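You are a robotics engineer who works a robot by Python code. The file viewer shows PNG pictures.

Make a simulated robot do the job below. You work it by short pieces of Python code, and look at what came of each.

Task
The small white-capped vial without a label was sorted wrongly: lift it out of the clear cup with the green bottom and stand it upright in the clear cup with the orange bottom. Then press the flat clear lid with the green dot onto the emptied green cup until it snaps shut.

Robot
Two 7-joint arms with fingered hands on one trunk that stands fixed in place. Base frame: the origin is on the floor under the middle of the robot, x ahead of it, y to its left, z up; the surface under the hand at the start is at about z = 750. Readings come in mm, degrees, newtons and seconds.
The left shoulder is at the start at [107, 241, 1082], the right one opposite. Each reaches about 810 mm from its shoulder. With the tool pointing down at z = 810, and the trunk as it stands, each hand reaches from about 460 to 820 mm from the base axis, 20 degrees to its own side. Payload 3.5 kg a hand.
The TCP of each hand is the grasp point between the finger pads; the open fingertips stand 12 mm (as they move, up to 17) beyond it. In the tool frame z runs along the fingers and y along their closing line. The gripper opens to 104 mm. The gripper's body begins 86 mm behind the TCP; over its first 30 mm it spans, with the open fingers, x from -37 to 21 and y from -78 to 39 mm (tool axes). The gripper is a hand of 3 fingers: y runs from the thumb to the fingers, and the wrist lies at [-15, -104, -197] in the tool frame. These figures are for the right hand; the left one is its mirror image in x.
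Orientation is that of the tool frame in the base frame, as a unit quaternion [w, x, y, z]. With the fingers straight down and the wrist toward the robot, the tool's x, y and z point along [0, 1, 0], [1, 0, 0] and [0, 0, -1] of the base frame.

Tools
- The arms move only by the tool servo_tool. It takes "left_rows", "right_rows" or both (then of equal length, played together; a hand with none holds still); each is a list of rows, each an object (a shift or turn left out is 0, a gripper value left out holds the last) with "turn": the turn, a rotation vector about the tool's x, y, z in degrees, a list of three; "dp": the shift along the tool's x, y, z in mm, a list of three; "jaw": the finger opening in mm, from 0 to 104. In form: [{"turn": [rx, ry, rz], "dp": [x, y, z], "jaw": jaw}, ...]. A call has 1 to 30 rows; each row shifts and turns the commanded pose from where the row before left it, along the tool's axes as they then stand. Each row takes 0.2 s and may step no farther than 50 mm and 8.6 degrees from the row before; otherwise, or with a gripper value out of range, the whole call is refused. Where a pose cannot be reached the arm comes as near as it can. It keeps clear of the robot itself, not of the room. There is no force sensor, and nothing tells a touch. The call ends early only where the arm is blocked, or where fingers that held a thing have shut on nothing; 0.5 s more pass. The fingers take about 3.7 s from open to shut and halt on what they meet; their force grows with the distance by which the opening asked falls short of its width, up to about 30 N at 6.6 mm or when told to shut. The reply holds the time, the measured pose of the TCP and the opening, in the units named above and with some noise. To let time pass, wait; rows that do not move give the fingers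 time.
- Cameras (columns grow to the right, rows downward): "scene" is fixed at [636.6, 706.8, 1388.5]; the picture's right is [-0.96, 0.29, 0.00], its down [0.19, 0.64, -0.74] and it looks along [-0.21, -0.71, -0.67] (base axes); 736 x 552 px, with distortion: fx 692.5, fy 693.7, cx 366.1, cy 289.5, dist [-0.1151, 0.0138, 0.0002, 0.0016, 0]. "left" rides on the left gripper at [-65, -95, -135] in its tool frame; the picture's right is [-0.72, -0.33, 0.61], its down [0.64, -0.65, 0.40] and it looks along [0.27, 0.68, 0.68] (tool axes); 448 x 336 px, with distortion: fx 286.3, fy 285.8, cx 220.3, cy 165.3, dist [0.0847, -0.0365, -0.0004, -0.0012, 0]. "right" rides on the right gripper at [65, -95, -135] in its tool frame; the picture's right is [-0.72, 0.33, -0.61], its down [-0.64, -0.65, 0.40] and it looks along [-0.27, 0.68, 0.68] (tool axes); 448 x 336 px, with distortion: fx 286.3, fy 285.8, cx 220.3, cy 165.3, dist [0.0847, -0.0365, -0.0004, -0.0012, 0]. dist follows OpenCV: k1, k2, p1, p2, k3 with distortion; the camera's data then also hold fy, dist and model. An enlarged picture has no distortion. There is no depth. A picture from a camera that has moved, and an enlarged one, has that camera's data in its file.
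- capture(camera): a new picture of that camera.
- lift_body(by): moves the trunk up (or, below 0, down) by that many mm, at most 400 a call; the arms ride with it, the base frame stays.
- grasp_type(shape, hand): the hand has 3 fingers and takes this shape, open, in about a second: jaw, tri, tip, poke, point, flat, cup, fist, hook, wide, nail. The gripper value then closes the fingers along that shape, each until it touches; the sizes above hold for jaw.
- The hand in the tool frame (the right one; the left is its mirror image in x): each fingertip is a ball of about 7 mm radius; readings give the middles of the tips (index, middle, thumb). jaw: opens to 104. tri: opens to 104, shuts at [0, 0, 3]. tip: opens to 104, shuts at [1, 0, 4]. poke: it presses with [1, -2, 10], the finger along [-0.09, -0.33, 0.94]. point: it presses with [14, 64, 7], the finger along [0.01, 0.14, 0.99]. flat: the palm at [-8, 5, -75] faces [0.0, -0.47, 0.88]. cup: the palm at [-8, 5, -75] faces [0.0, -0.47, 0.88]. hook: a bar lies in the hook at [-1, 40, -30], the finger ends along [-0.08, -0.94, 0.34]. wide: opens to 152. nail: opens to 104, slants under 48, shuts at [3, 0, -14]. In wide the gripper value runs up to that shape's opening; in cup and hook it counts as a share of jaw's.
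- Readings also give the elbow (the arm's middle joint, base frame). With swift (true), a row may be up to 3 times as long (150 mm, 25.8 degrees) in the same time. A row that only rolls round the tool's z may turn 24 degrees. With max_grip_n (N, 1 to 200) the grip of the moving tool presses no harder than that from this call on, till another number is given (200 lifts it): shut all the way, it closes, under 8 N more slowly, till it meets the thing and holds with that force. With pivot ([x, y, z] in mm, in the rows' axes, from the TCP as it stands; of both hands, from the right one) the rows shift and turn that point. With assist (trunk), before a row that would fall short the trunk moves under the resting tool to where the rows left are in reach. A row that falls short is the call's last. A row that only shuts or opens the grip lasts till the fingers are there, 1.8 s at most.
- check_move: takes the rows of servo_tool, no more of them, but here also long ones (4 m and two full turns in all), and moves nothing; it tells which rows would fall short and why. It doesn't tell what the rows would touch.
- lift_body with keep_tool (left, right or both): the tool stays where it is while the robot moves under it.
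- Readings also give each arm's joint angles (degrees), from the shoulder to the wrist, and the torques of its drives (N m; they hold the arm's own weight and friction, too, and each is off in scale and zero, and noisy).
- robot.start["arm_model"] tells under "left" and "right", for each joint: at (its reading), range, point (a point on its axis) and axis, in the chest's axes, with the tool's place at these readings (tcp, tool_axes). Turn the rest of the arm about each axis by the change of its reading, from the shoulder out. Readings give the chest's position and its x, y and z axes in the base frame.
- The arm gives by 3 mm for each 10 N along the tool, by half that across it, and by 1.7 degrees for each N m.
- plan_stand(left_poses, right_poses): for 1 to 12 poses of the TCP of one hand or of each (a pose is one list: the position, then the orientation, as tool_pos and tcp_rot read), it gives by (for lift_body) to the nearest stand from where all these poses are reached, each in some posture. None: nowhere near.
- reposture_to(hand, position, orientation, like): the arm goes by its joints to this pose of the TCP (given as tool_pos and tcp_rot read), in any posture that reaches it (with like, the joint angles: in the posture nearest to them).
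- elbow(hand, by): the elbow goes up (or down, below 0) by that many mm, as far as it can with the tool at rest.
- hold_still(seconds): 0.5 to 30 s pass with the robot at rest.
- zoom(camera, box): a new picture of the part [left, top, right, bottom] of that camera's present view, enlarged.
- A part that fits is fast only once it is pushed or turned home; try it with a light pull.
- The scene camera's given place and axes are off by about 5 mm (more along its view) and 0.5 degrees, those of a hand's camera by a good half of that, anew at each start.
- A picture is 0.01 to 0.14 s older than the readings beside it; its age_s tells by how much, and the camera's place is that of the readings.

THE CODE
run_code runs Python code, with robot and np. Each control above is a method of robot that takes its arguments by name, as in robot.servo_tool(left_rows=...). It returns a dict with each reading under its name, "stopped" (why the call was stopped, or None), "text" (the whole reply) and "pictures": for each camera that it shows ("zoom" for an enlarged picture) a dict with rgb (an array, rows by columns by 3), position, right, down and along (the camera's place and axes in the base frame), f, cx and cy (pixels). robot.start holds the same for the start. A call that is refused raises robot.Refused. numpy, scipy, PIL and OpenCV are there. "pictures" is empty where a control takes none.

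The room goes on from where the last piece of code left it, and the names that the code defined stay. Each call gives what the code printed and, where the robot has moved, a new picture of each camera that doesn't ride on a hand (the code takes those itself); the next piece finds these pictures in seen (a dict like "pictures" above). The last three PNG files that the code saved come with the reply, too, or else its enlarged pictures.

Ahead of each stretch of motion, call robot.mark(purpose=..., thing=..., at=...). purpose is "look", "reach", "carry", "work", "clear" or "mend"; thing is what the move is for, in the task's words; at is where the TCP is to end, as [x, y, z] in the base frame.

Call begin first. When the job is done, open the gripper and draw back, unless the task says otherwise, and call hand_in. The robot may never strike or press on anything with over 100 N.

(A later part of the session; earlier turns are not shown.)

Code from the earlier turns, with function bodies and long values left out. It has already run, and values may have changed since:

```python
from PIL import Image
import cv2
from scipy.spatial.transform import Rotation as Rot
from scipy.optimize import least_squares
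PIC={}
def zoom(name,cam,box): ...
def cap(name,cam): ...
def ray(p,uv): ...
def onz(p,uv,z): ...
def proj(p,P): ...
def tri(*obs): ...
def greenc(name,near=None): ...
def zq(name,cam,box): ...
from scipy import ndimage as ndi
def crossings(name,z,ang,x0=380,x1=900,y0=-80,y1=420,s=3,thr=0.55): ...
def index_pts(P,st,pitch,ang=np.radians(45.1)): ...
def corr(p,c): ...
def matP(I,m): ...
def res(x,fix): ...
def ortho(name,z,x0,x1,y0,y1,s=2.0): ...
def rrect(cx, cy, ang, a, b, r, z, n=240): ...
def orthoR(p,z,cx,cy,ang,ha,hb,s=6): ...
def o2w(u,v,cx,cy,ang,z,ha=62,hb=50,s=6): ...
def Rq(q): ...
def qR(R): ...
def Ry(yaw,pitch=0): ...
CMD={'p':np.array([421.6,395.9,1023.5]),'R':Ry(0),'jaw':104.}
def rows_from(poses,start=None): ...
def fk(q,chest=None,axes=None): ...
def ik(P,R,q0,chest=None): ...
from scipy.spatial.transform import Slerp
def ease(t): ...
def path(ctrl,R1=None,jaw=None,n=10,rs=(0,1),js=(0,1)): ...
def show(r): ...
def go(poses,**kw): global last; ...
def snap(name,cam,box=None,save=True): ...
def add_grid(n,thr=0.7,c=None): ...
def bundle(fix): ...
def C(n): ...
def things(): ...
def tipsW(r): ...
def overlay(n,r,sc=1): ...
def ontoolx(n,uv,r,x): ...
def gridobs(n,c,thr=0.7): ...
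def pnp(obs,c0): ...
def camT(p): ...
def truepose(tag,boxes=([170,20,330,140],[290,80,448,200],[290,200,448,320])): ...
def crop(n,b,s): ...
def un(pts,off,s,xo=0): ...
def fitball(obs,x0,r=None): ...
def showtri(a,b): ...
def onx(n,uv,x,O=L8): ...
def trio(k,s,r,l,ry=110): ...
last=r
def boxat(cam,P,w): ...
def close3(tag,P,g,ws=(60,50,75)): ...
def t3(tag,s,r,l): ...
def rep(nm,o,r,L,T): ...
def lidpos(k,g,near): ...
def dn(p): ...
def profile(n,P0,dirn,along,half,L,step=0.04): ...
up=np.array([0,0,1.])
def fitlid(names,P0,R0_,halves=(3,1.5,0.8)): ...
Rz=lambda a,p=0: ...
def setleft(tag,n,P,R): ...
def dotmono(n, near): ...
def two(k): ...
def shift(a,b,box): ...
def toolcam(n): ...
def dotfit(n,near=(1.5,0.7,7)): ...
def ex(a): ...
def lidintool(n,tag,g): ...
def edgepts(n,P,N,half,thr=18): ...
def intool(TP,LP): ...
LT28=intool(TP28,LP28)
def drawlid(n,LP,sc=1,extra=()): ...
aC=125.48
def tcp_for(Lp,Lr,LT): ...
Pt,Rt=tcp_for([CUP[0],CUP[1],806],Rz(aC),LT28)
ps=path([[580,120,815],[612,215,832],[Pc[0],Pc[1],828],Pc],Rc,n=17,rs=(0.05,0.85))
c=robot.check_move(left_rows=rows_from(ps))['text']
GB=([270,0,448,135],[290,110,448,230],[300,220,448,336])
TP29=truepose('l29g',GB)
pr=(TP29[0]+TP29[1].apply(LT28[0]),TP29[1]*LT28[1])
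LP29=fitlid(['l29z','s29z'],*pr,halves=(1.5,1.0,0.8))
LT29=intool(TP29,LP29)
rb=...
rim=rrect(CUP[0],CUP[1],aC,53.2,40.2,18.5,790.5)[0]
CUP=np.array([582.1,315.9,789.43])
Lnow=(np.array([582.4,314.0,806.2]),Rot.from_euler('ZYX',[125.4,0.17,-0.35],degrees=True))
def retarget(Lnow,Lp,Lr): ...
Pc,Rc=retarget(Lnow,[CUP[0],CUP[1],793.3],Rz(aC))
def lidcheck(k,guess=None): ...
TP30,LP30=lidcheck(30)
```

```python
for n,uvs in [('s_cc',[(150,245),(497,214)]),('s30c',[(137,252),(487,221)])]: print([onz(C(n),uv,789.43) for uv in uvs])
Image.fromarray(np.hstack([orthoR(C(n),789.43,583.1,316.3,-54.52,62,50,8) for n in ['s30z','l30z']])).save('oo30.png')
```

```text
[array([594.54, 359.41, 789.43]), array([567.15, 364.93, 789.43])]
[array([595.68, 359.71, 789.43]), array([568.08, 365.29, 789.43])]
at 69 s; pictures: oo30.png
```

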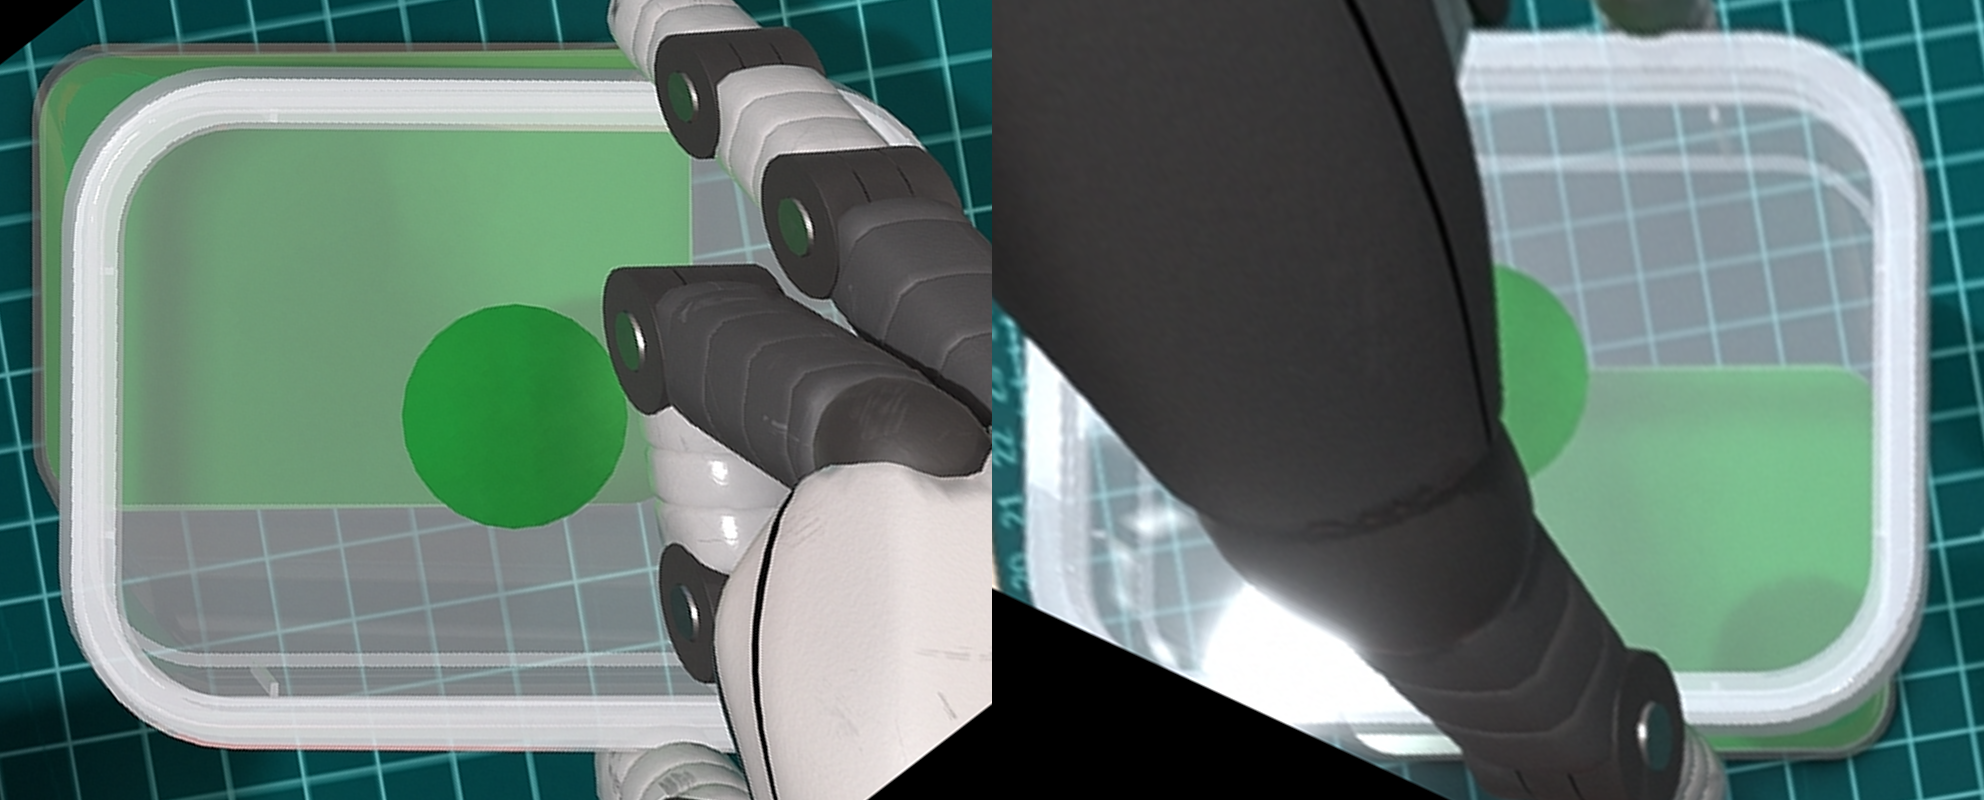

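```python
P1=CMD['p']-up*0.8
r=go([(P1,CMD['R'],None),(P1,CMD['R'],96)])
TP31,LP31=lidcheck(31,(np.array([583.1,316.1,793.0]),Rz(aC)))
snap('s31c','scene',[290,500,350,545])
print(greenc('s30z',(360,237)),greenc('s31z',(360,237)))
Image.open('c31.png').save('cc.png')
```

```text
t 69.8 stopped None pos [593.3, 298.9, 793.3] err [1.9  0.34 0.63] roterr [ 0.25 -0.06  0.6 ] w 92.7
  tips [[0.3, 49.9, 5.7], [8.4, -2.9, -58.1], [0.2, -49.8, 4.1]] elbow [322.6, 482.5, 1032.8] chest [131.5, -0.5, 985.8]
  q [-47.7, 122.0, 66.6, 120.0, 58.6, -81.4, 102.3] tau [8.96, 2.67, 5.18, -0.02, -0.39, 0.06, 0.02]
l31g true [593.62 297.21 793.19] minus cmd [ 2.22 -1.34  0.52] rot [ 0.16 -0.12  0.52] rms 0.21 [156, 70, 32]
pred [583.1 316.1 793. ] [125.48   0.     0.  ]
lid [582.53 315.4  793.8 ] yaw,pitch,roll [125.03  -0.4   -1.4 ] n 112 mad 0.13
((308.2967529296875, 267.52301025390625), (112.23526763916016, 269.0614013671875), 60.007144927978516) ((313.1799011230469, 263.8415222167969), (113.97240447998047, 265.1568603515625), 58.052330017089844)
at 70 s; pictures: scene, s31c.png
```

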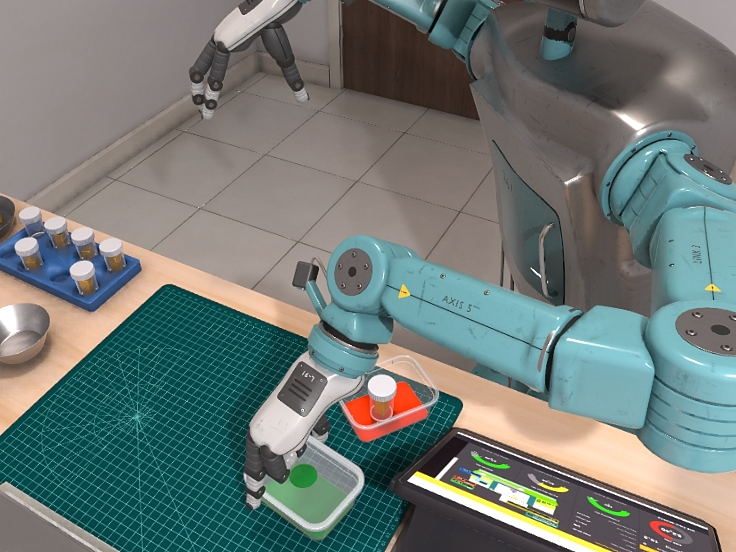

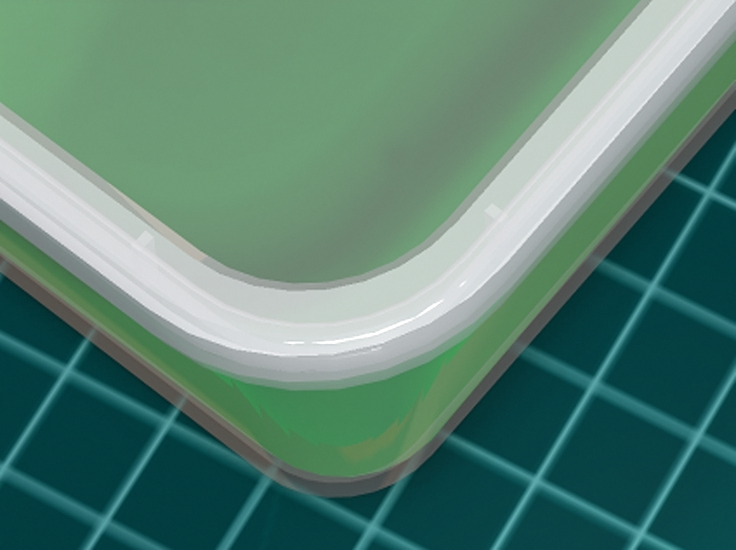

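```python
def dot2(names,g):
    x=np.array(g,float);t=np.linspace(0,2*np.pi,120,endpoint=False);N=np.c_[np.cos(t),np.sin(t),0*t]
    for half in (2.5,1.0):
        O=[];D=[];s=np.arange(-half,half,0.02);cnt=[]
        for n in names:
            p=C(n);im=PIC[n]['rgb'].astype(float);k0=len(D)
            for nn in N:
                uv=proj(p,x+(14+s[:,None])*nn);v=np.stack([ndi.map_coordinates(im[...,c],[uv[:,1],uv[:,0]],order=1) for c in range(3)],1)
                a,b=v[:12].mean(0),v[-12:].mean(0)
                if a[1]-a[0]<50 or b[0]-a[0]<30 or b[1]<95: continue
                k=np.argmax(v[:,0]>(a[0]+b[0])/2);o,d=ray(p,uv[k]);O.append(o);D.append(d)
            cnt.append(len(D)-k0)
        O=np.array(O);D=np.array(D)
        f=lambda x:np.linalg.norm((O+D*((x[2]-O[:,2])/D[:,2])[:,None]-x)[:,:2],axis=1)-14
        s_=least_squares(f,x,loss='cauchy',f_scale=0.15);x=s_.x
    print('dot',x,cnt,np.median(abs(s_.fun)).round(3));return x
dot2(['s29z','l29z'],[582.4,314,806.3]);dot2(['s30z','l30z'],[583.1,316.1,793.6]);D31=dot2(['s31z','l31z'],[582.5,315.5,793.8])
Image.fromarray(np.hstack([orthoR(C(n),789.43,582.5,315.5,-54.52,62,50,8) for n in ['s31z','l31z']])).save('oo31.png')
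snap('l31c','left',[215,150,315,290]);snap('s31e','scene',[320,455,380,505])
```

```text
dot [582.65 313.93 806.6 ] [109, 45] 0.061
dot [583.19 315.99 793.67] [108, 46] 0.051
dot [581.87 314.77 793.97] [110, 42] 0.089
at 70 s; pictures: oo31.png, l31c.png, s31e.png
```

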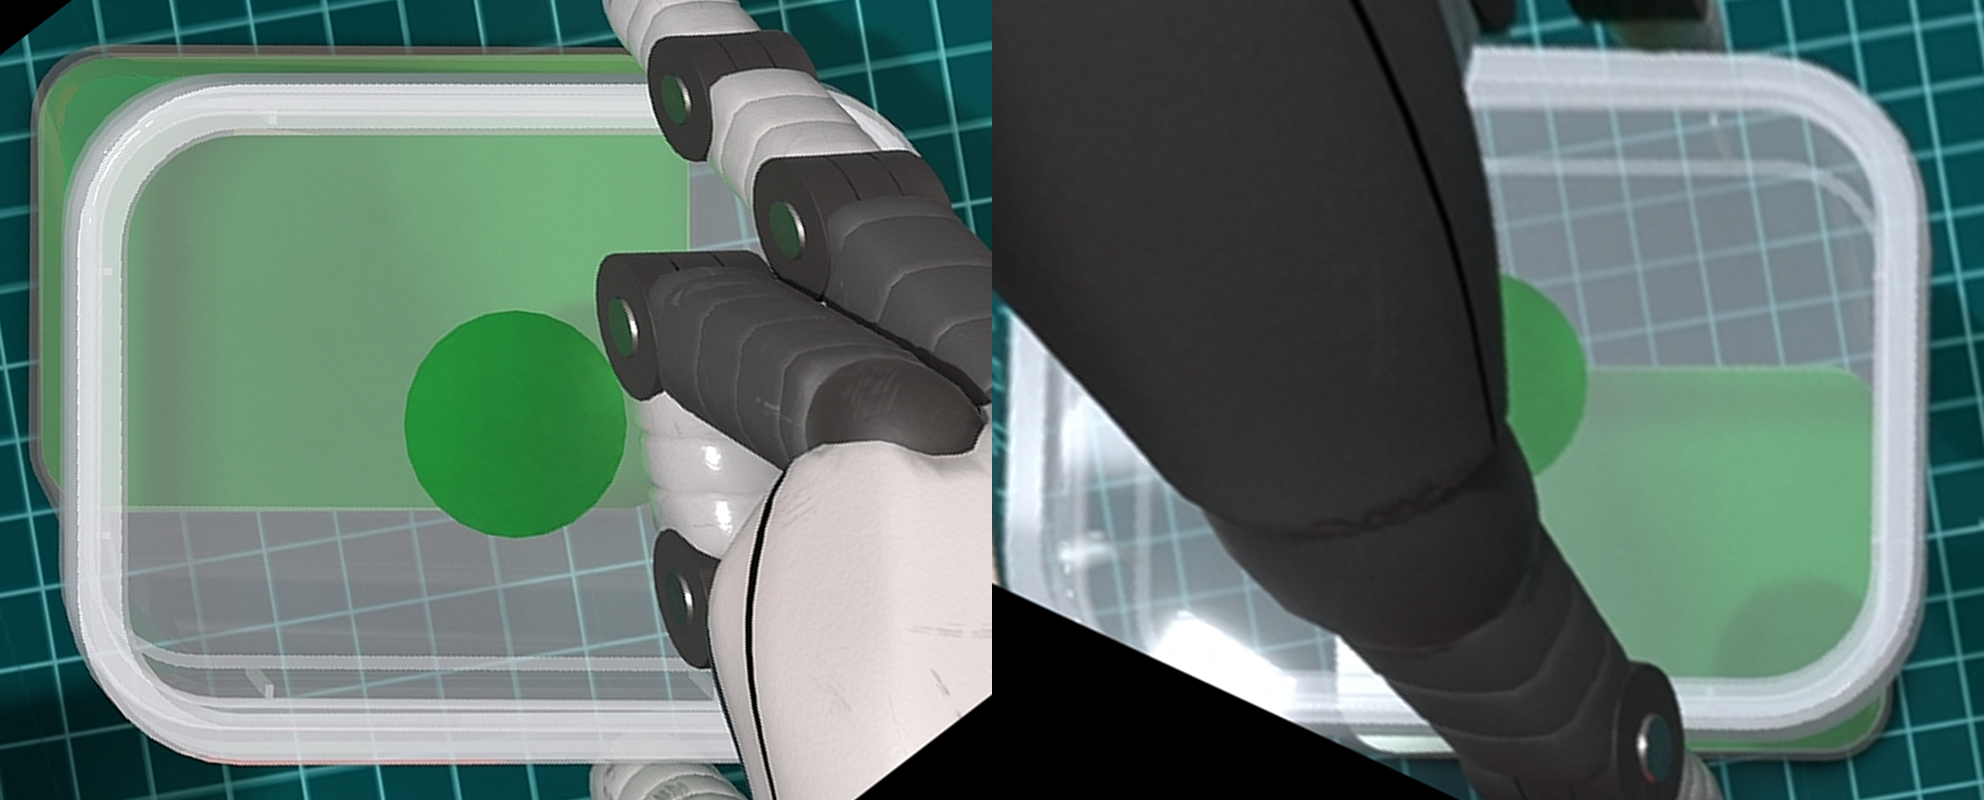

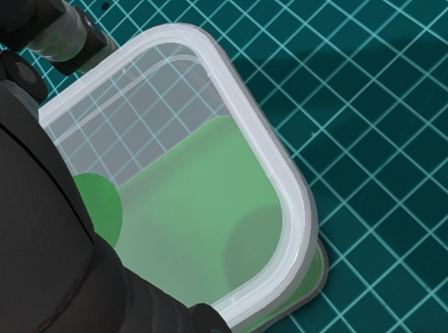

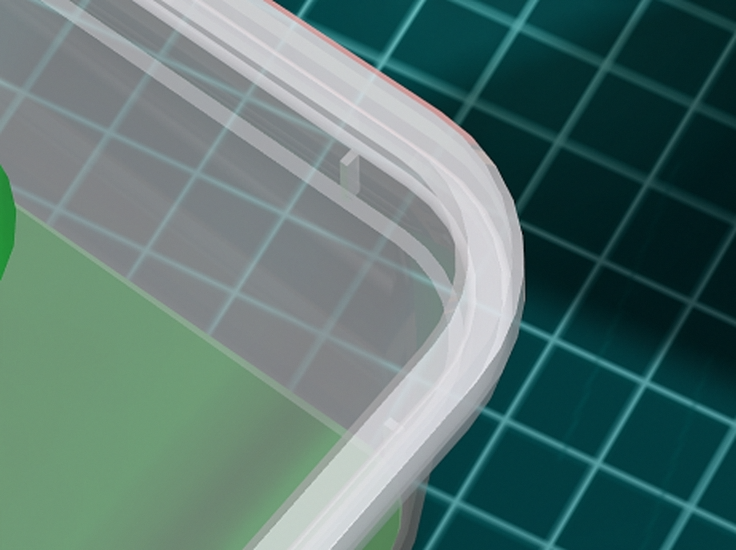

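```python
Rp=Ry(35.9,0)
PP=np.array([581.9,315.0,0])-np.array([2.2,-1.3,0])-Rp.apply([0.9,0,0]);PP[2]=809
robot.mark(purpose='reach',thing='flat clear lid with the green dot',at=[float(v) for v in PP])
p0=CMD['p'].copy()
ps=path([p0+up*18,p0+up*27,PP+up*11,PP],Rp,n=15,rs=(0.3,0.9))
# rise sooner so that the fingers can come together early
zz=[0,3,10,18,23,25,26,26,26,25.5,24.5,22.5,20,17.5]
out=[]
for i,(P,R,_) in enumerate(ps):
    w=ease(np.clip((i-3)/9,0,1));Q=p0+(PP-p0)*w;Q[2]=p0[2]+zz[i] if i<14 else PP[2]
    out.append((Q,R,101 if i<4 else max(36,101-6*(i-3))))
c=robot.check_move(left_rows=rows_from(out))['text'];assert c.startswith('every'),c
r=go(out)
TP32=truepose('l32g',GB)
snap('l32z','left',[150,110,370,336]);snap('s32z','scene',[235,425,375,545]);setleft('l32','l32z',*TP32)
D32=dot2(['s32z','l32z'],D31)
```

```text
t 74.4 stopped None pos [581.7, 315.3, 808.8] err [ 1.47 -0.27 -0.2 ] roterr [-0.05 -0.1   0.16] w 35.4
  tips [[-0.2, 23.8, 4.4], [8.4, -4.0, -49.4], [0.6, -22.1, 2.8]] elbow [316.4, 483.3, 1042.5] chest [131.5, -0.5, 985.8]
  q [-43.7, 121.1, 65.8, 120.2, 62.6, -85.3, 98.0] tau [9.53, 2.91, 5.64, -0.51, -0.58, -0.01, 0.03]
l32g true [581.38 314.17 809.72] minus cmd [ 1.15 -1.4   0.72] rot [-0.06 -0.18  0.17] rms 0.22 [149, 64, 29]
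dot [581.93 314.96 793.4 ] [59, 94] 0.06
at 74 s; pictures: scene, l32z.png, s32z.png
```

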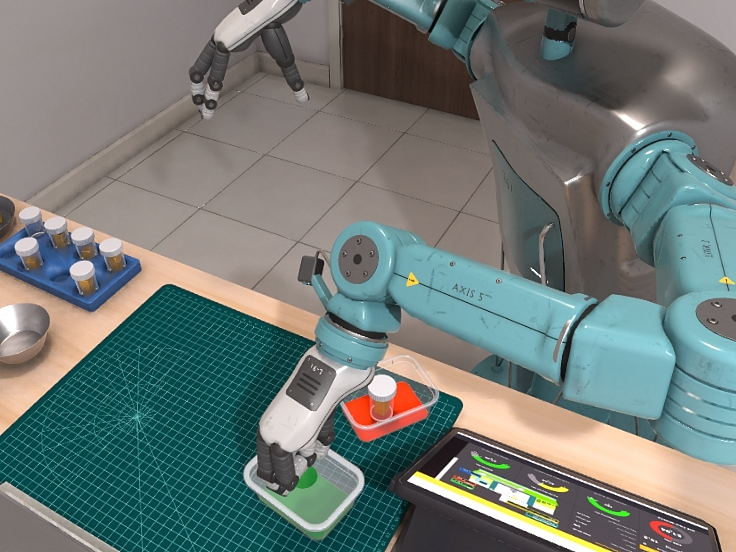

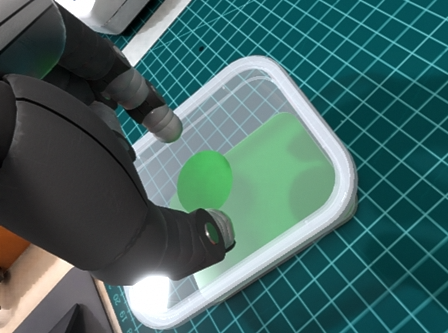

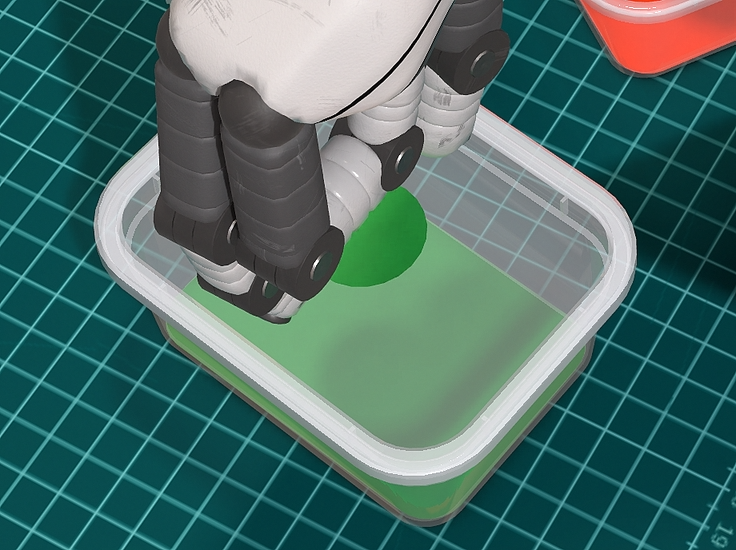

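```python
snap('s32c','scene',[290,500,350,545],False)
tau0=np.array(last['left_joint torques'])
robot.mark(purpose='work',thing='flat clear lid with the green dot',at=[float(PP[0]),float(PP[1]),794])
r=go(path([[PP[0],PP[1],794]],n=6),max_grip_n=200)
def presscheck(k):
    TP=truepose(f'l{k}g',GB)
    snap(f'l{k}z','left',[150,110,370,336]);snap(f's{k}z','scene',[235,425,375,545]);setleft(f'l{k}',f'l{k}z',*TP)
    D=dot2([f's{k}z',f'l{k}z'],D32)
    snap(f's{k}c','scene',[290,500,350,545],False)
    Image.fromarray(np.hstack([PIC['s32c']['rgb'],PIC[f's{k}c']['rgb']])).save(f'cmp{k}.png')
    p,M,pts,ax=fk(last['left_joint angles'],last['chest position'],last['chest axes']);J=np.cross(ax,p-pts)
    print('force from torques',np.linalg.lstsq(J,np.array(last['left_joint torques'])-tau0,rcond=None)[0],'from give',(TP[0][2]-CMD['p'][2]-0.7)*10/3)
    return TP,D
TP33,D33=presscheck(33)
```

```text
t 76.1 stopped None pos [582.4, 314.3, 805.6] err [ 2.17 -1.27 11.6 ] roterr [-0.47 -0.66  0.16] w 38.4
  tips [[0.2, 25.1, 3.5], [9.3, -4.0, -46.9], [0.5, -25.8, 1.2]] elbow [318.5, 484.8, 1036.7] chest [130.4, -1.5, 988.0]
  q [-46.4, 120.7, 67.5, 120.2, 60.6, -85.3, 98.4] tau [1.71, 3.19, -0.36, 1.0, 1.29, 0.7, -0.1]
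l33g true [582.5 313.4 805.4] minus cmd [ 2.27 -2.17 11.4 ] rot [-0.54 -0.66  0.22] rms 0.21 [146, 62, 28]
dot [582.28 315.04 792.02] [57, 96] 0.06
force from torques [ 0.   -0.   -0.02] from give 35.66087155773872
at 76 s; pictures: scene, l33z.png, s33z.png, cmp33.png
```

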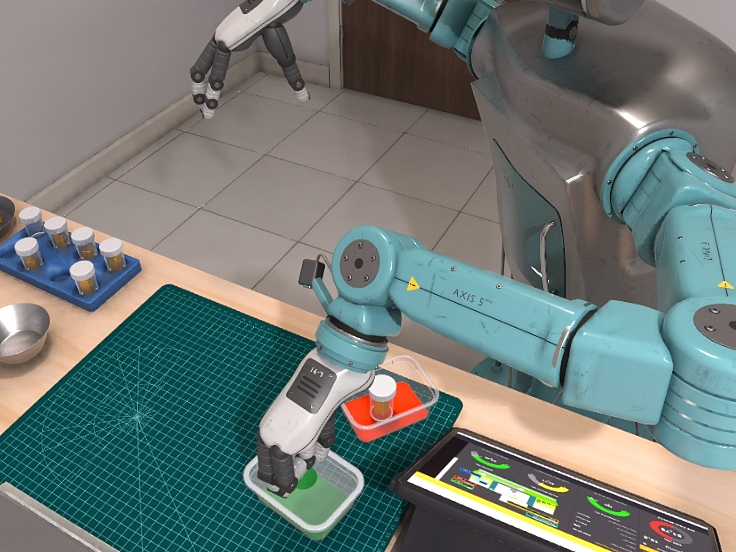

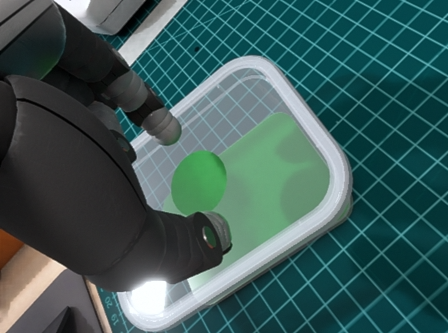

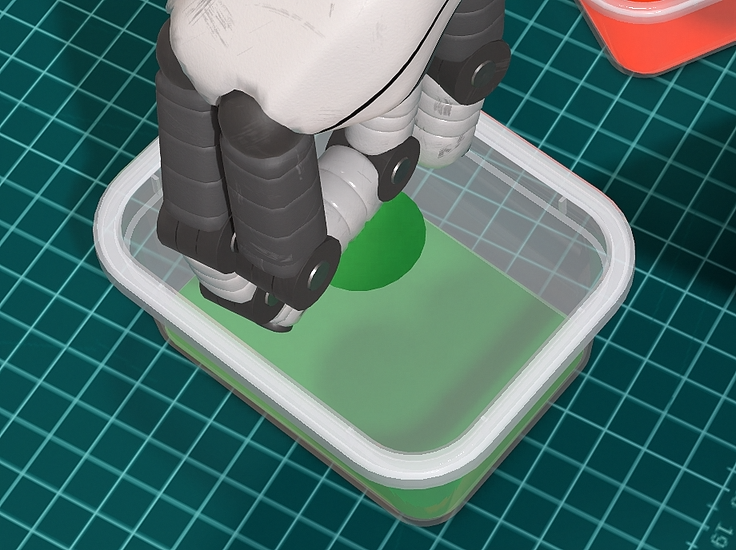

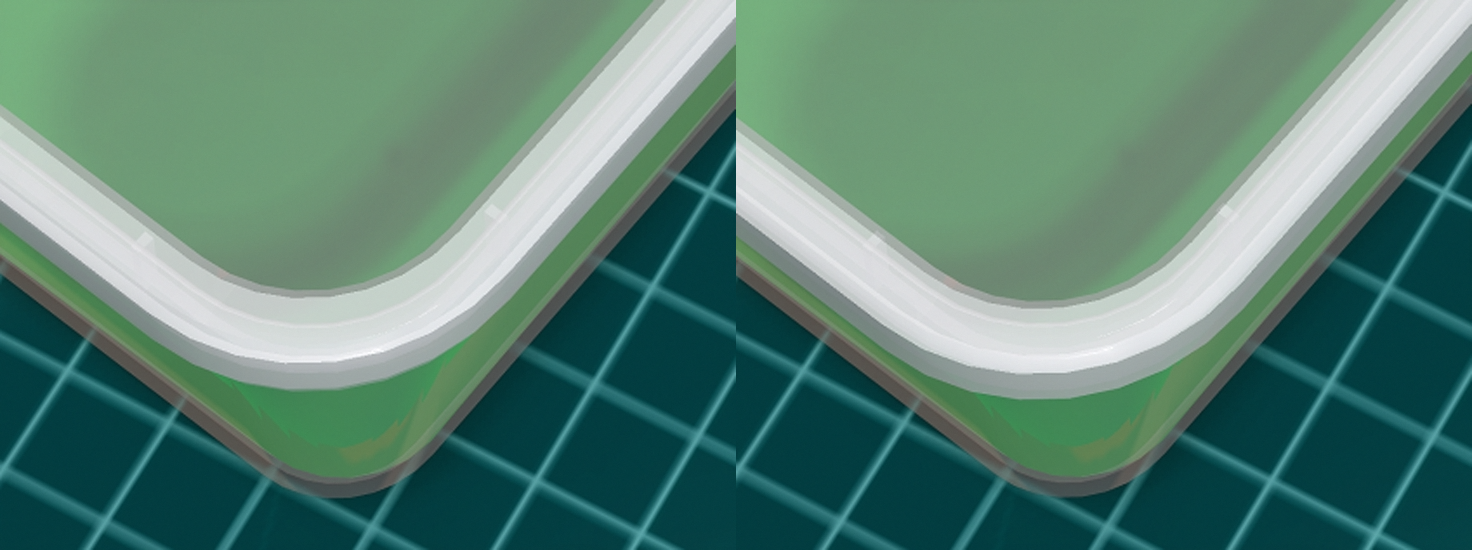

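```python
Rq_=Ry(35.7,-0.7)
PT=np.array([582.25,315.05,0])-np.array([1.4,-1.4,0])-Rq_.apply([0.9,1.3,0]);PT[2]=793.8
robot.mark(purpose='work',thing='flat clear lid with the green dot',at=[float(v) for v in PT])
p0=CMD['p'].copy();zz=[798,805,810,812.5,813.5,814,814,814,813.5,813,812,811,809,804,798,794.8,793.8]
jj=[None,None,None,42,48,54,60,66,72,78,84,90,94,None,None,None,None]
sl=Slerp([0,1],Rot.concatenate([CMD['R'],Rq_]));out=[]
for i,(z,j) in enumerate(zip(zz,jj)):
    w=ease(np.clip((i-2)/9,0,1));Q=p0+(PT-p0)*w;Q[2]=z;out.append((Q,sl(w),j))
r=go(out,max_grip_n=10)
TP34=truepose('l34g',GB)
snap('l34z','left',[150,110,370,336]);snap('s34z','scene',[235,425,375,545]);setleft('l34','l34z',*TP34)
D34=dot2(['s34z','l34z'],D33);print(TP34[1].inv().apply(D34-TP34[0]))
snap('s34c','scene',[290,500,350,545],False)
Image.fromarray(np.hstack([PIC['s33c']['rgb'],PIC['s34c']['rgb']])).save('cmp34.png')
```

```text
t 79.9 stopped None pos [582.0, 313.4, 795.3] err [ 1.68 -1.56  1.5 ] roterr [ 0.13 -0.35  0.31] w 95.4
  tips [[0.0, 51.6, 2.7], [9.3, -4.0, -46.9], [0.1, -54.8, 3.0]] elbow [319.5, 485.7, 1034.7] chest [130.6, 0.2, 987.1]
  q [-46.7, 121.0, 65.8, 120.7, 59.3, -84.3, 99.6] tau [9.4, 3.59, 5.44, -0.07, -0.61, -0.1, 0.06]
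l34g true [582.16 312.99 794.44] minus cmd [ 1.84 -1.97  0.64] rot [ 0.08 -0.45  0.24] rms 0.22 [140, 53, 26]
dot [582.58 315.27 792.19] [45, 110] 0.075
[1.62 1.63 2.26]
at 80 s; pictures: scene, l34z.png, s34z.png, cmp34.png
```

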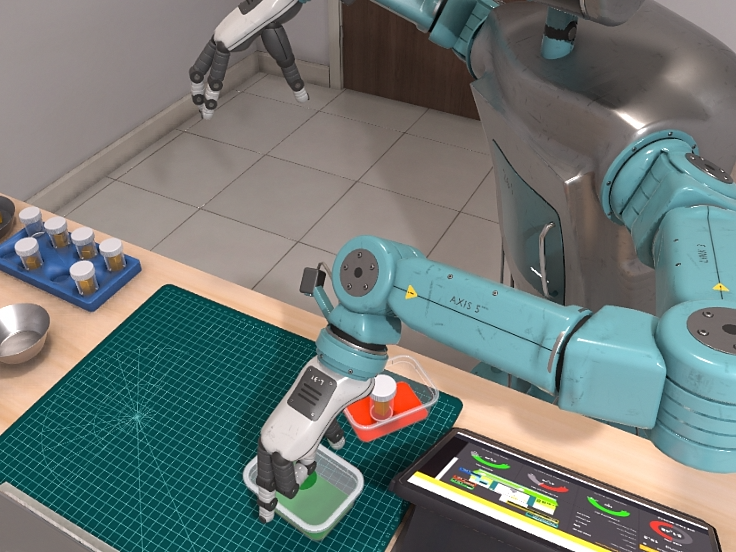

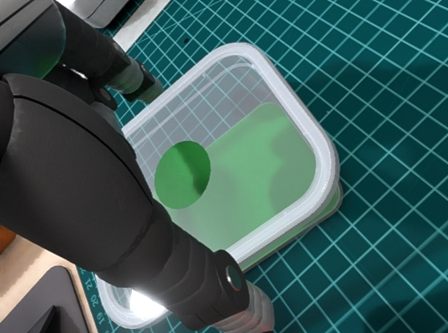

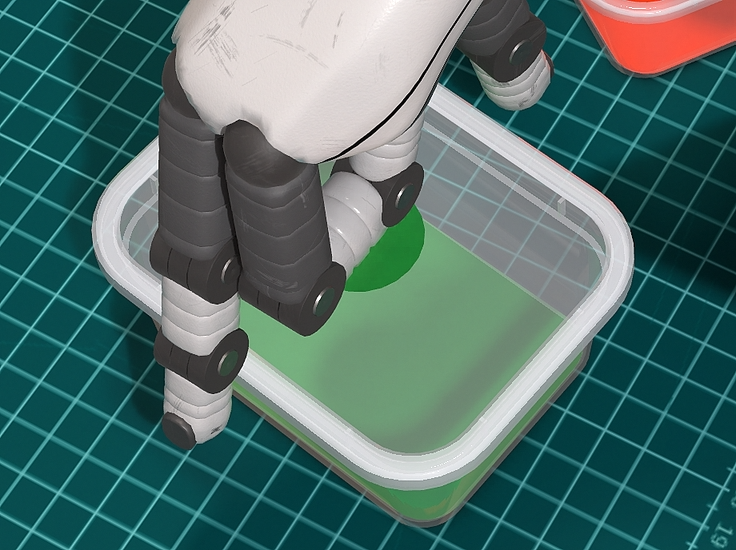

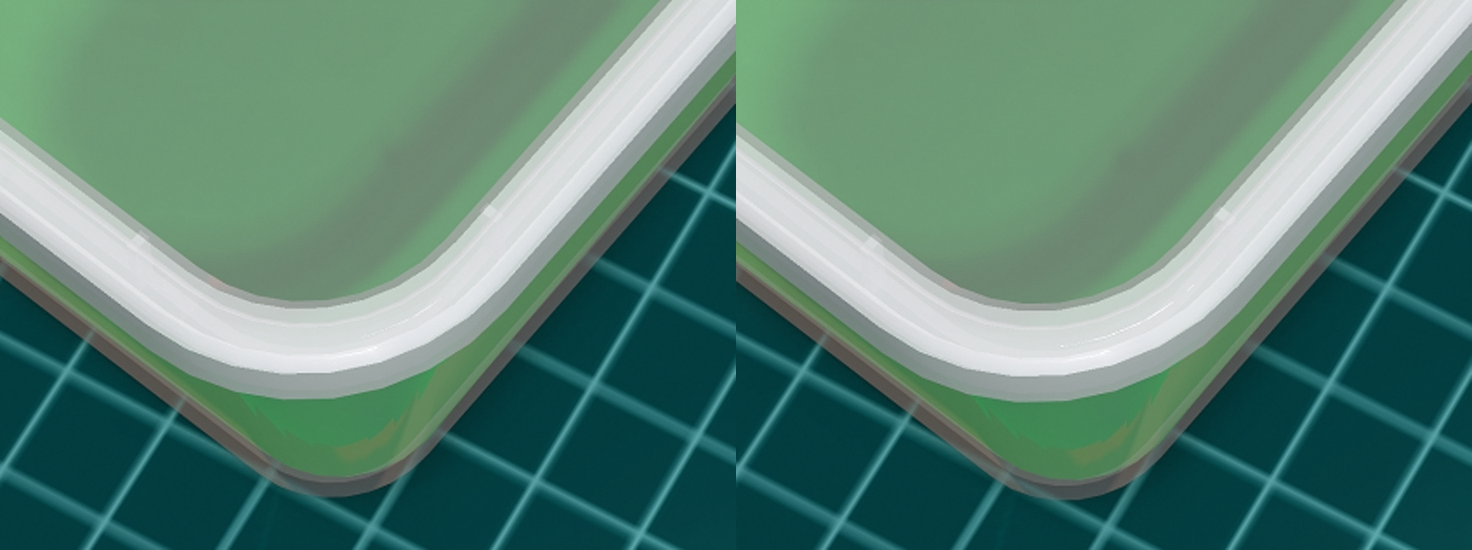

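```python
robot.mark(purpose='work',thing='flat clear lid with the green dot',at=[float(PT[0]),float(PT[1]),float(PT[2]+5)])
P1=PT+Rq_.apply([0.6,0.3,0])
r=go([(P1,Rq_,88),(P1,Rq_,83),(P1,Rq_,76),(P1,Rq_,None)],max_grip_n=5)
tp=np.array(r['left_fingertips']);assert tp[0,1]-tp[2,1]<98.5
r=go(path([P1+up*5],n=3))
TP35=truepose('l35g',GB)
snap('l35z','left',[150,110,370,336]);snap('s35z','scene',[235,425,375,545]);setleft('l35','l35z',*TP35)
D35=dot2(['s35z','l35z'],D34+up*4.5)
snap('s35c','scene',[290,500,350,545],False)
Image.fromarray(np.hstack([PIC['s34c']['rgb'],PIC['s35c']['rgb']])).save('cmp35.png')
```

```text
t 82.0 stopped None pos [582.1, 315.5, 794.7] err [ 1.89 -0.12  0.9 ] roterr [ 0.13 -0.35  0.21] w 85.0
  tips [[-0.2, 46.2, 4.7], [8.9, -2.5, -55.8], [-0.2, -48.1, 4.3]] elbow [318.5, 487.0, 1032.2] chest [130.6, 0.2, 987.1]
  q [-46.7, 120.9, 65.8, 120.6, 59.3, -84.2, 99.5] tau [9.54, 3.16, 5.51, -0.39, -0.58, -0.02, 0.01]
t 83.0 stopped None pos [582.0, 315.1, 799.5] err [ 1.79 -0.52  0.7 ] roterr [ 0.13 -0.35  0.21] w 85.0
  tips [[-0.2, 46.2, 4.7], [8.9, -2.5, -55.8], [-0.2, -48.1, 4.3]] elbow [319.1, 486.2, 1036.9] chest [130.6, 0.2, 987.1]
  q [-46.1, 120.9, 66.0, 120.6, 60.0, -84.6, 99.0] tau [9.85, 3.04, 5.47, -0.22, -0.52, -0.06, 0.01]
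l35g true [582.26 313.72 798.98] minus cmd [ 2.05 -1.9   0.18] rot [ 0.1  -0.44  0.25] rms 0.21 [143, 56, 30]
dot [582.32 315.07 797.42] [48, 120] 0.066
at 83 s; pictures: scene, l35z.png, s35z.png, cmp35.png
```

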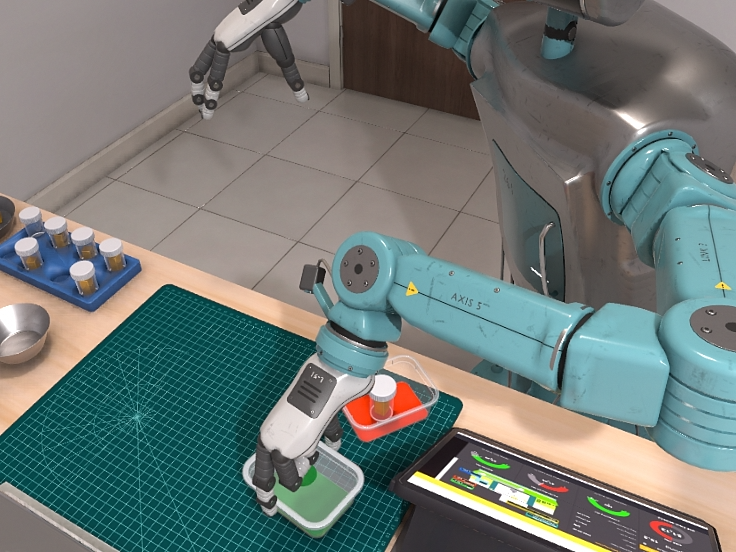

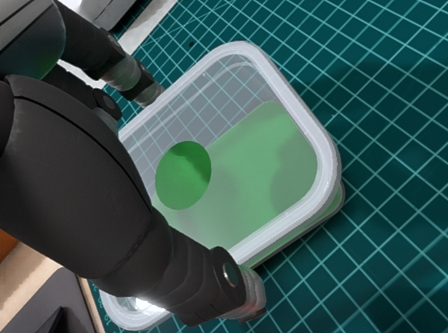

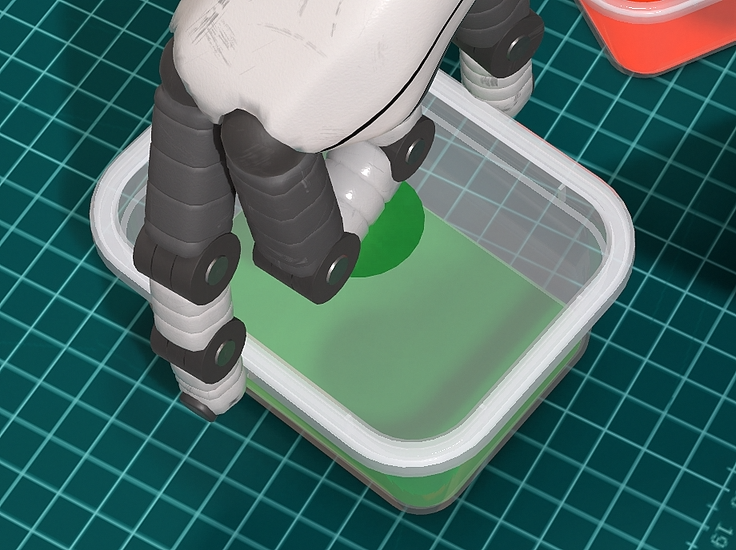

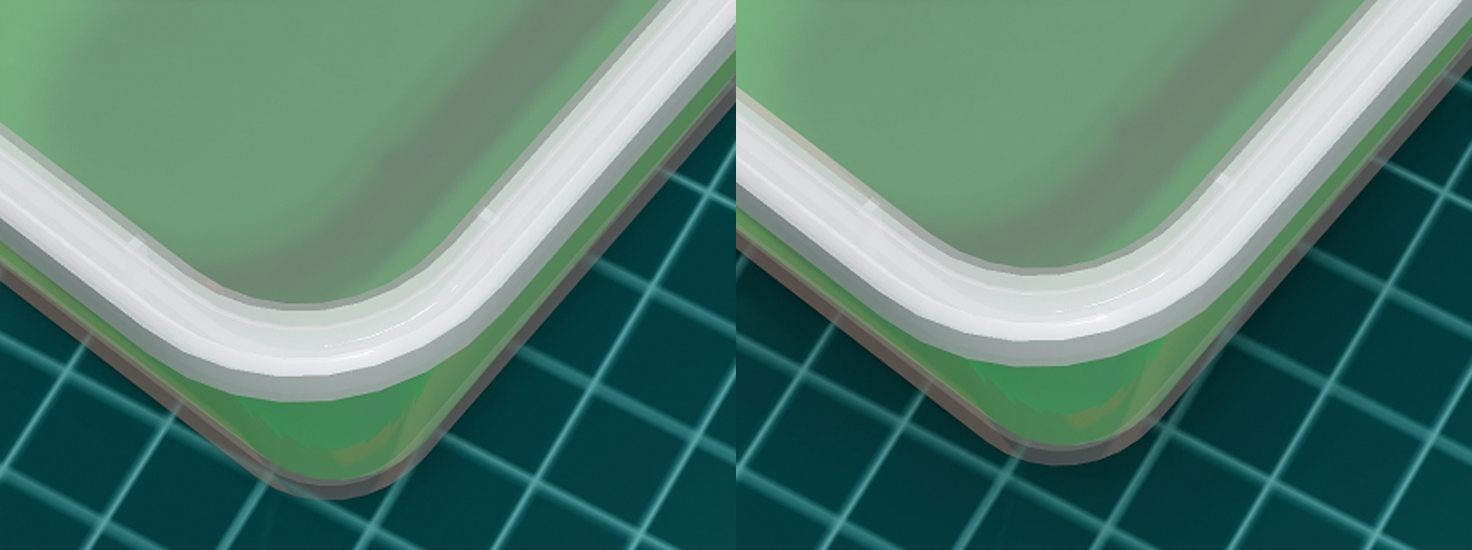

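```python
P2=P1-up*0.4
robot.mark(purpose='carry',thing='clear cup with the green bottom',at=[float(v) for v in P2])
r=go(path([P2],n=3))
PE=P2+np.array([-10,-25,135])
robot.mark(purpose='clear',thing='flat clear lid with the green dot',at=[float(v) for v in PE])
ps=[(P2,Rq_,102)]+path([P2+up*60,PE],Ry(20),n=8,rs=(0.35,1))
c=robot.check_move(left_rows=rows_from(ps))['text'];assert c.startswith('every'),c
r=go(ps,max_grip_n=200)
snap('s36z','scene',[235,425,375,545]);snap('s36o','scene',[322,345,447,450])
snap('s36c','scene',[290,500,350,545],False)
Image.fromarray(np.hstack([PIC['s34c']['rgb'],PIC['s36c']['rgb']])).save('cmp36.png')
```

```text
t 83.9 stopped None pos [581.6, 314.9, 793.6] err [ 1.39 -0.72  0.2 ] roterr [ 0.13 -0.36  0.37] w 85.0
  tips [[-0.2, 46.2, 4.7], [8.9, -2.5, -55.8], [-0.2, -48.1, 4.3]] elbow [320.3, 483.6, 1033.9] chest [130.6, 0.2, 987.1]
  q [-46.6, 120.9, 65.6, 120.6, 59.3, -84.1, 99.5] tau [9.22, 3.39, 5.38, -0.21, -0.64, 0.04, 0.04]
t 87.7 stopped None pos [572.4, 290.5, 931.0] err [ 2.19 -0.12  2.6 ] roterr [-0.16 -0.03  0.21] w 98.0
  tips [[-0.1, 52.7, 4.1], [8.9, -4.6, -46.5], [0.1, -58.3, 1.9]] elbow [296.4, 487.9, 1078.3] chest [130.6, 0.1, 987.1]
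  q [-32.1, 120.6, 75.8, 117.2, 78.2, -88.0, 75.0] tau [8.97, 3.71, 5.35, -0.93, -0.59, 0.3, -0.04]
at 88 s; pictures: scene, s36z.png, s36o.png, cmp36.png
```

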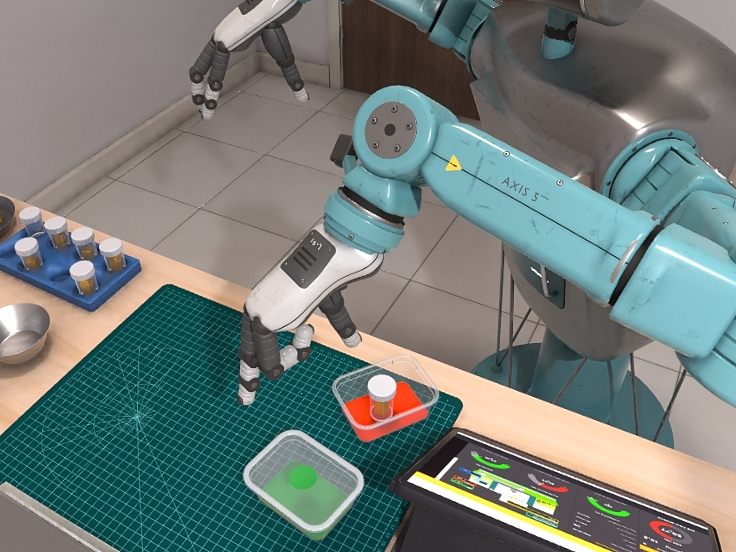

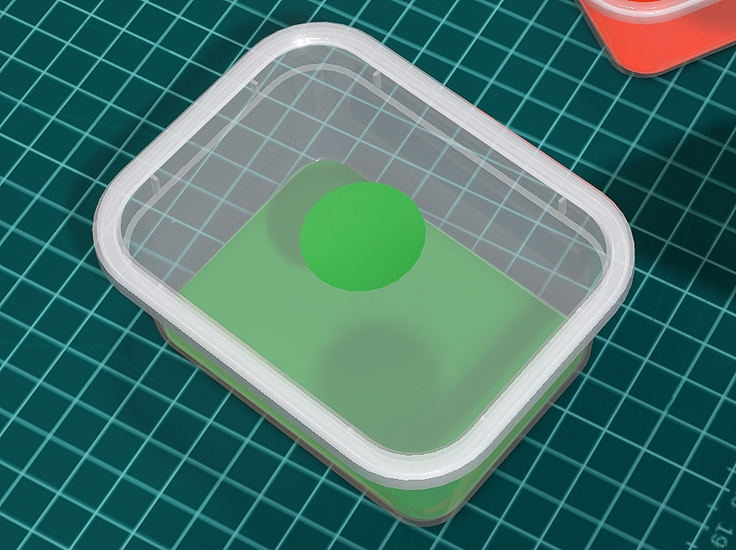

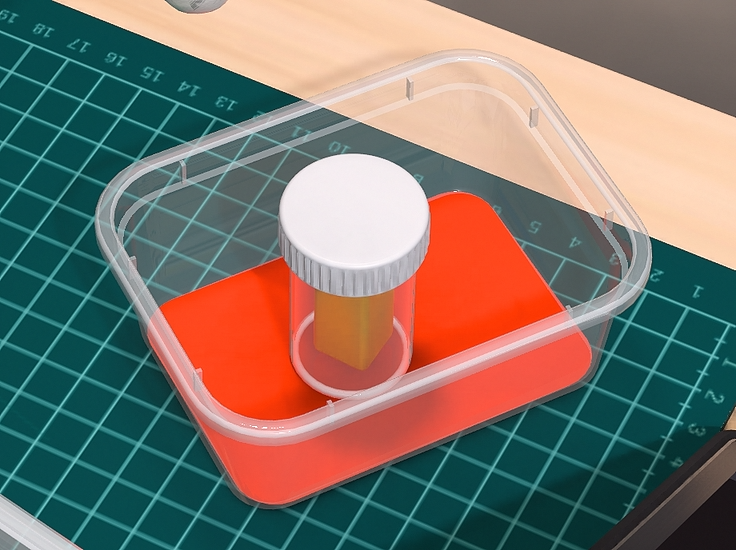

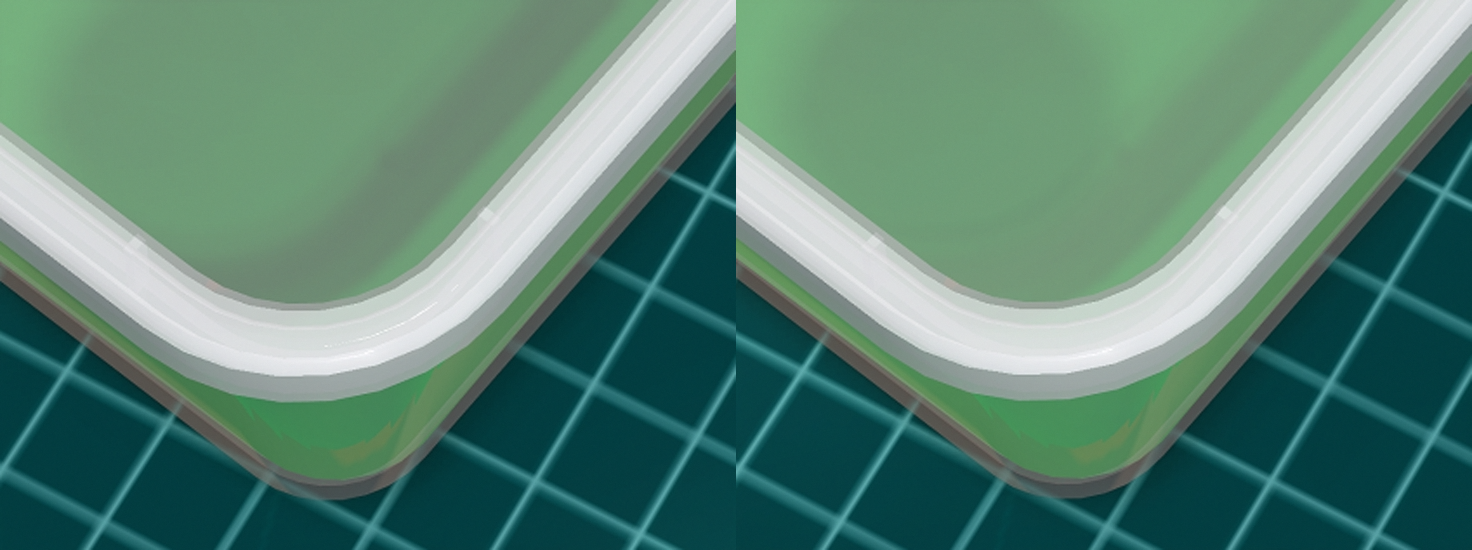

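Request:
hand_in()

```text
Handed in.
```

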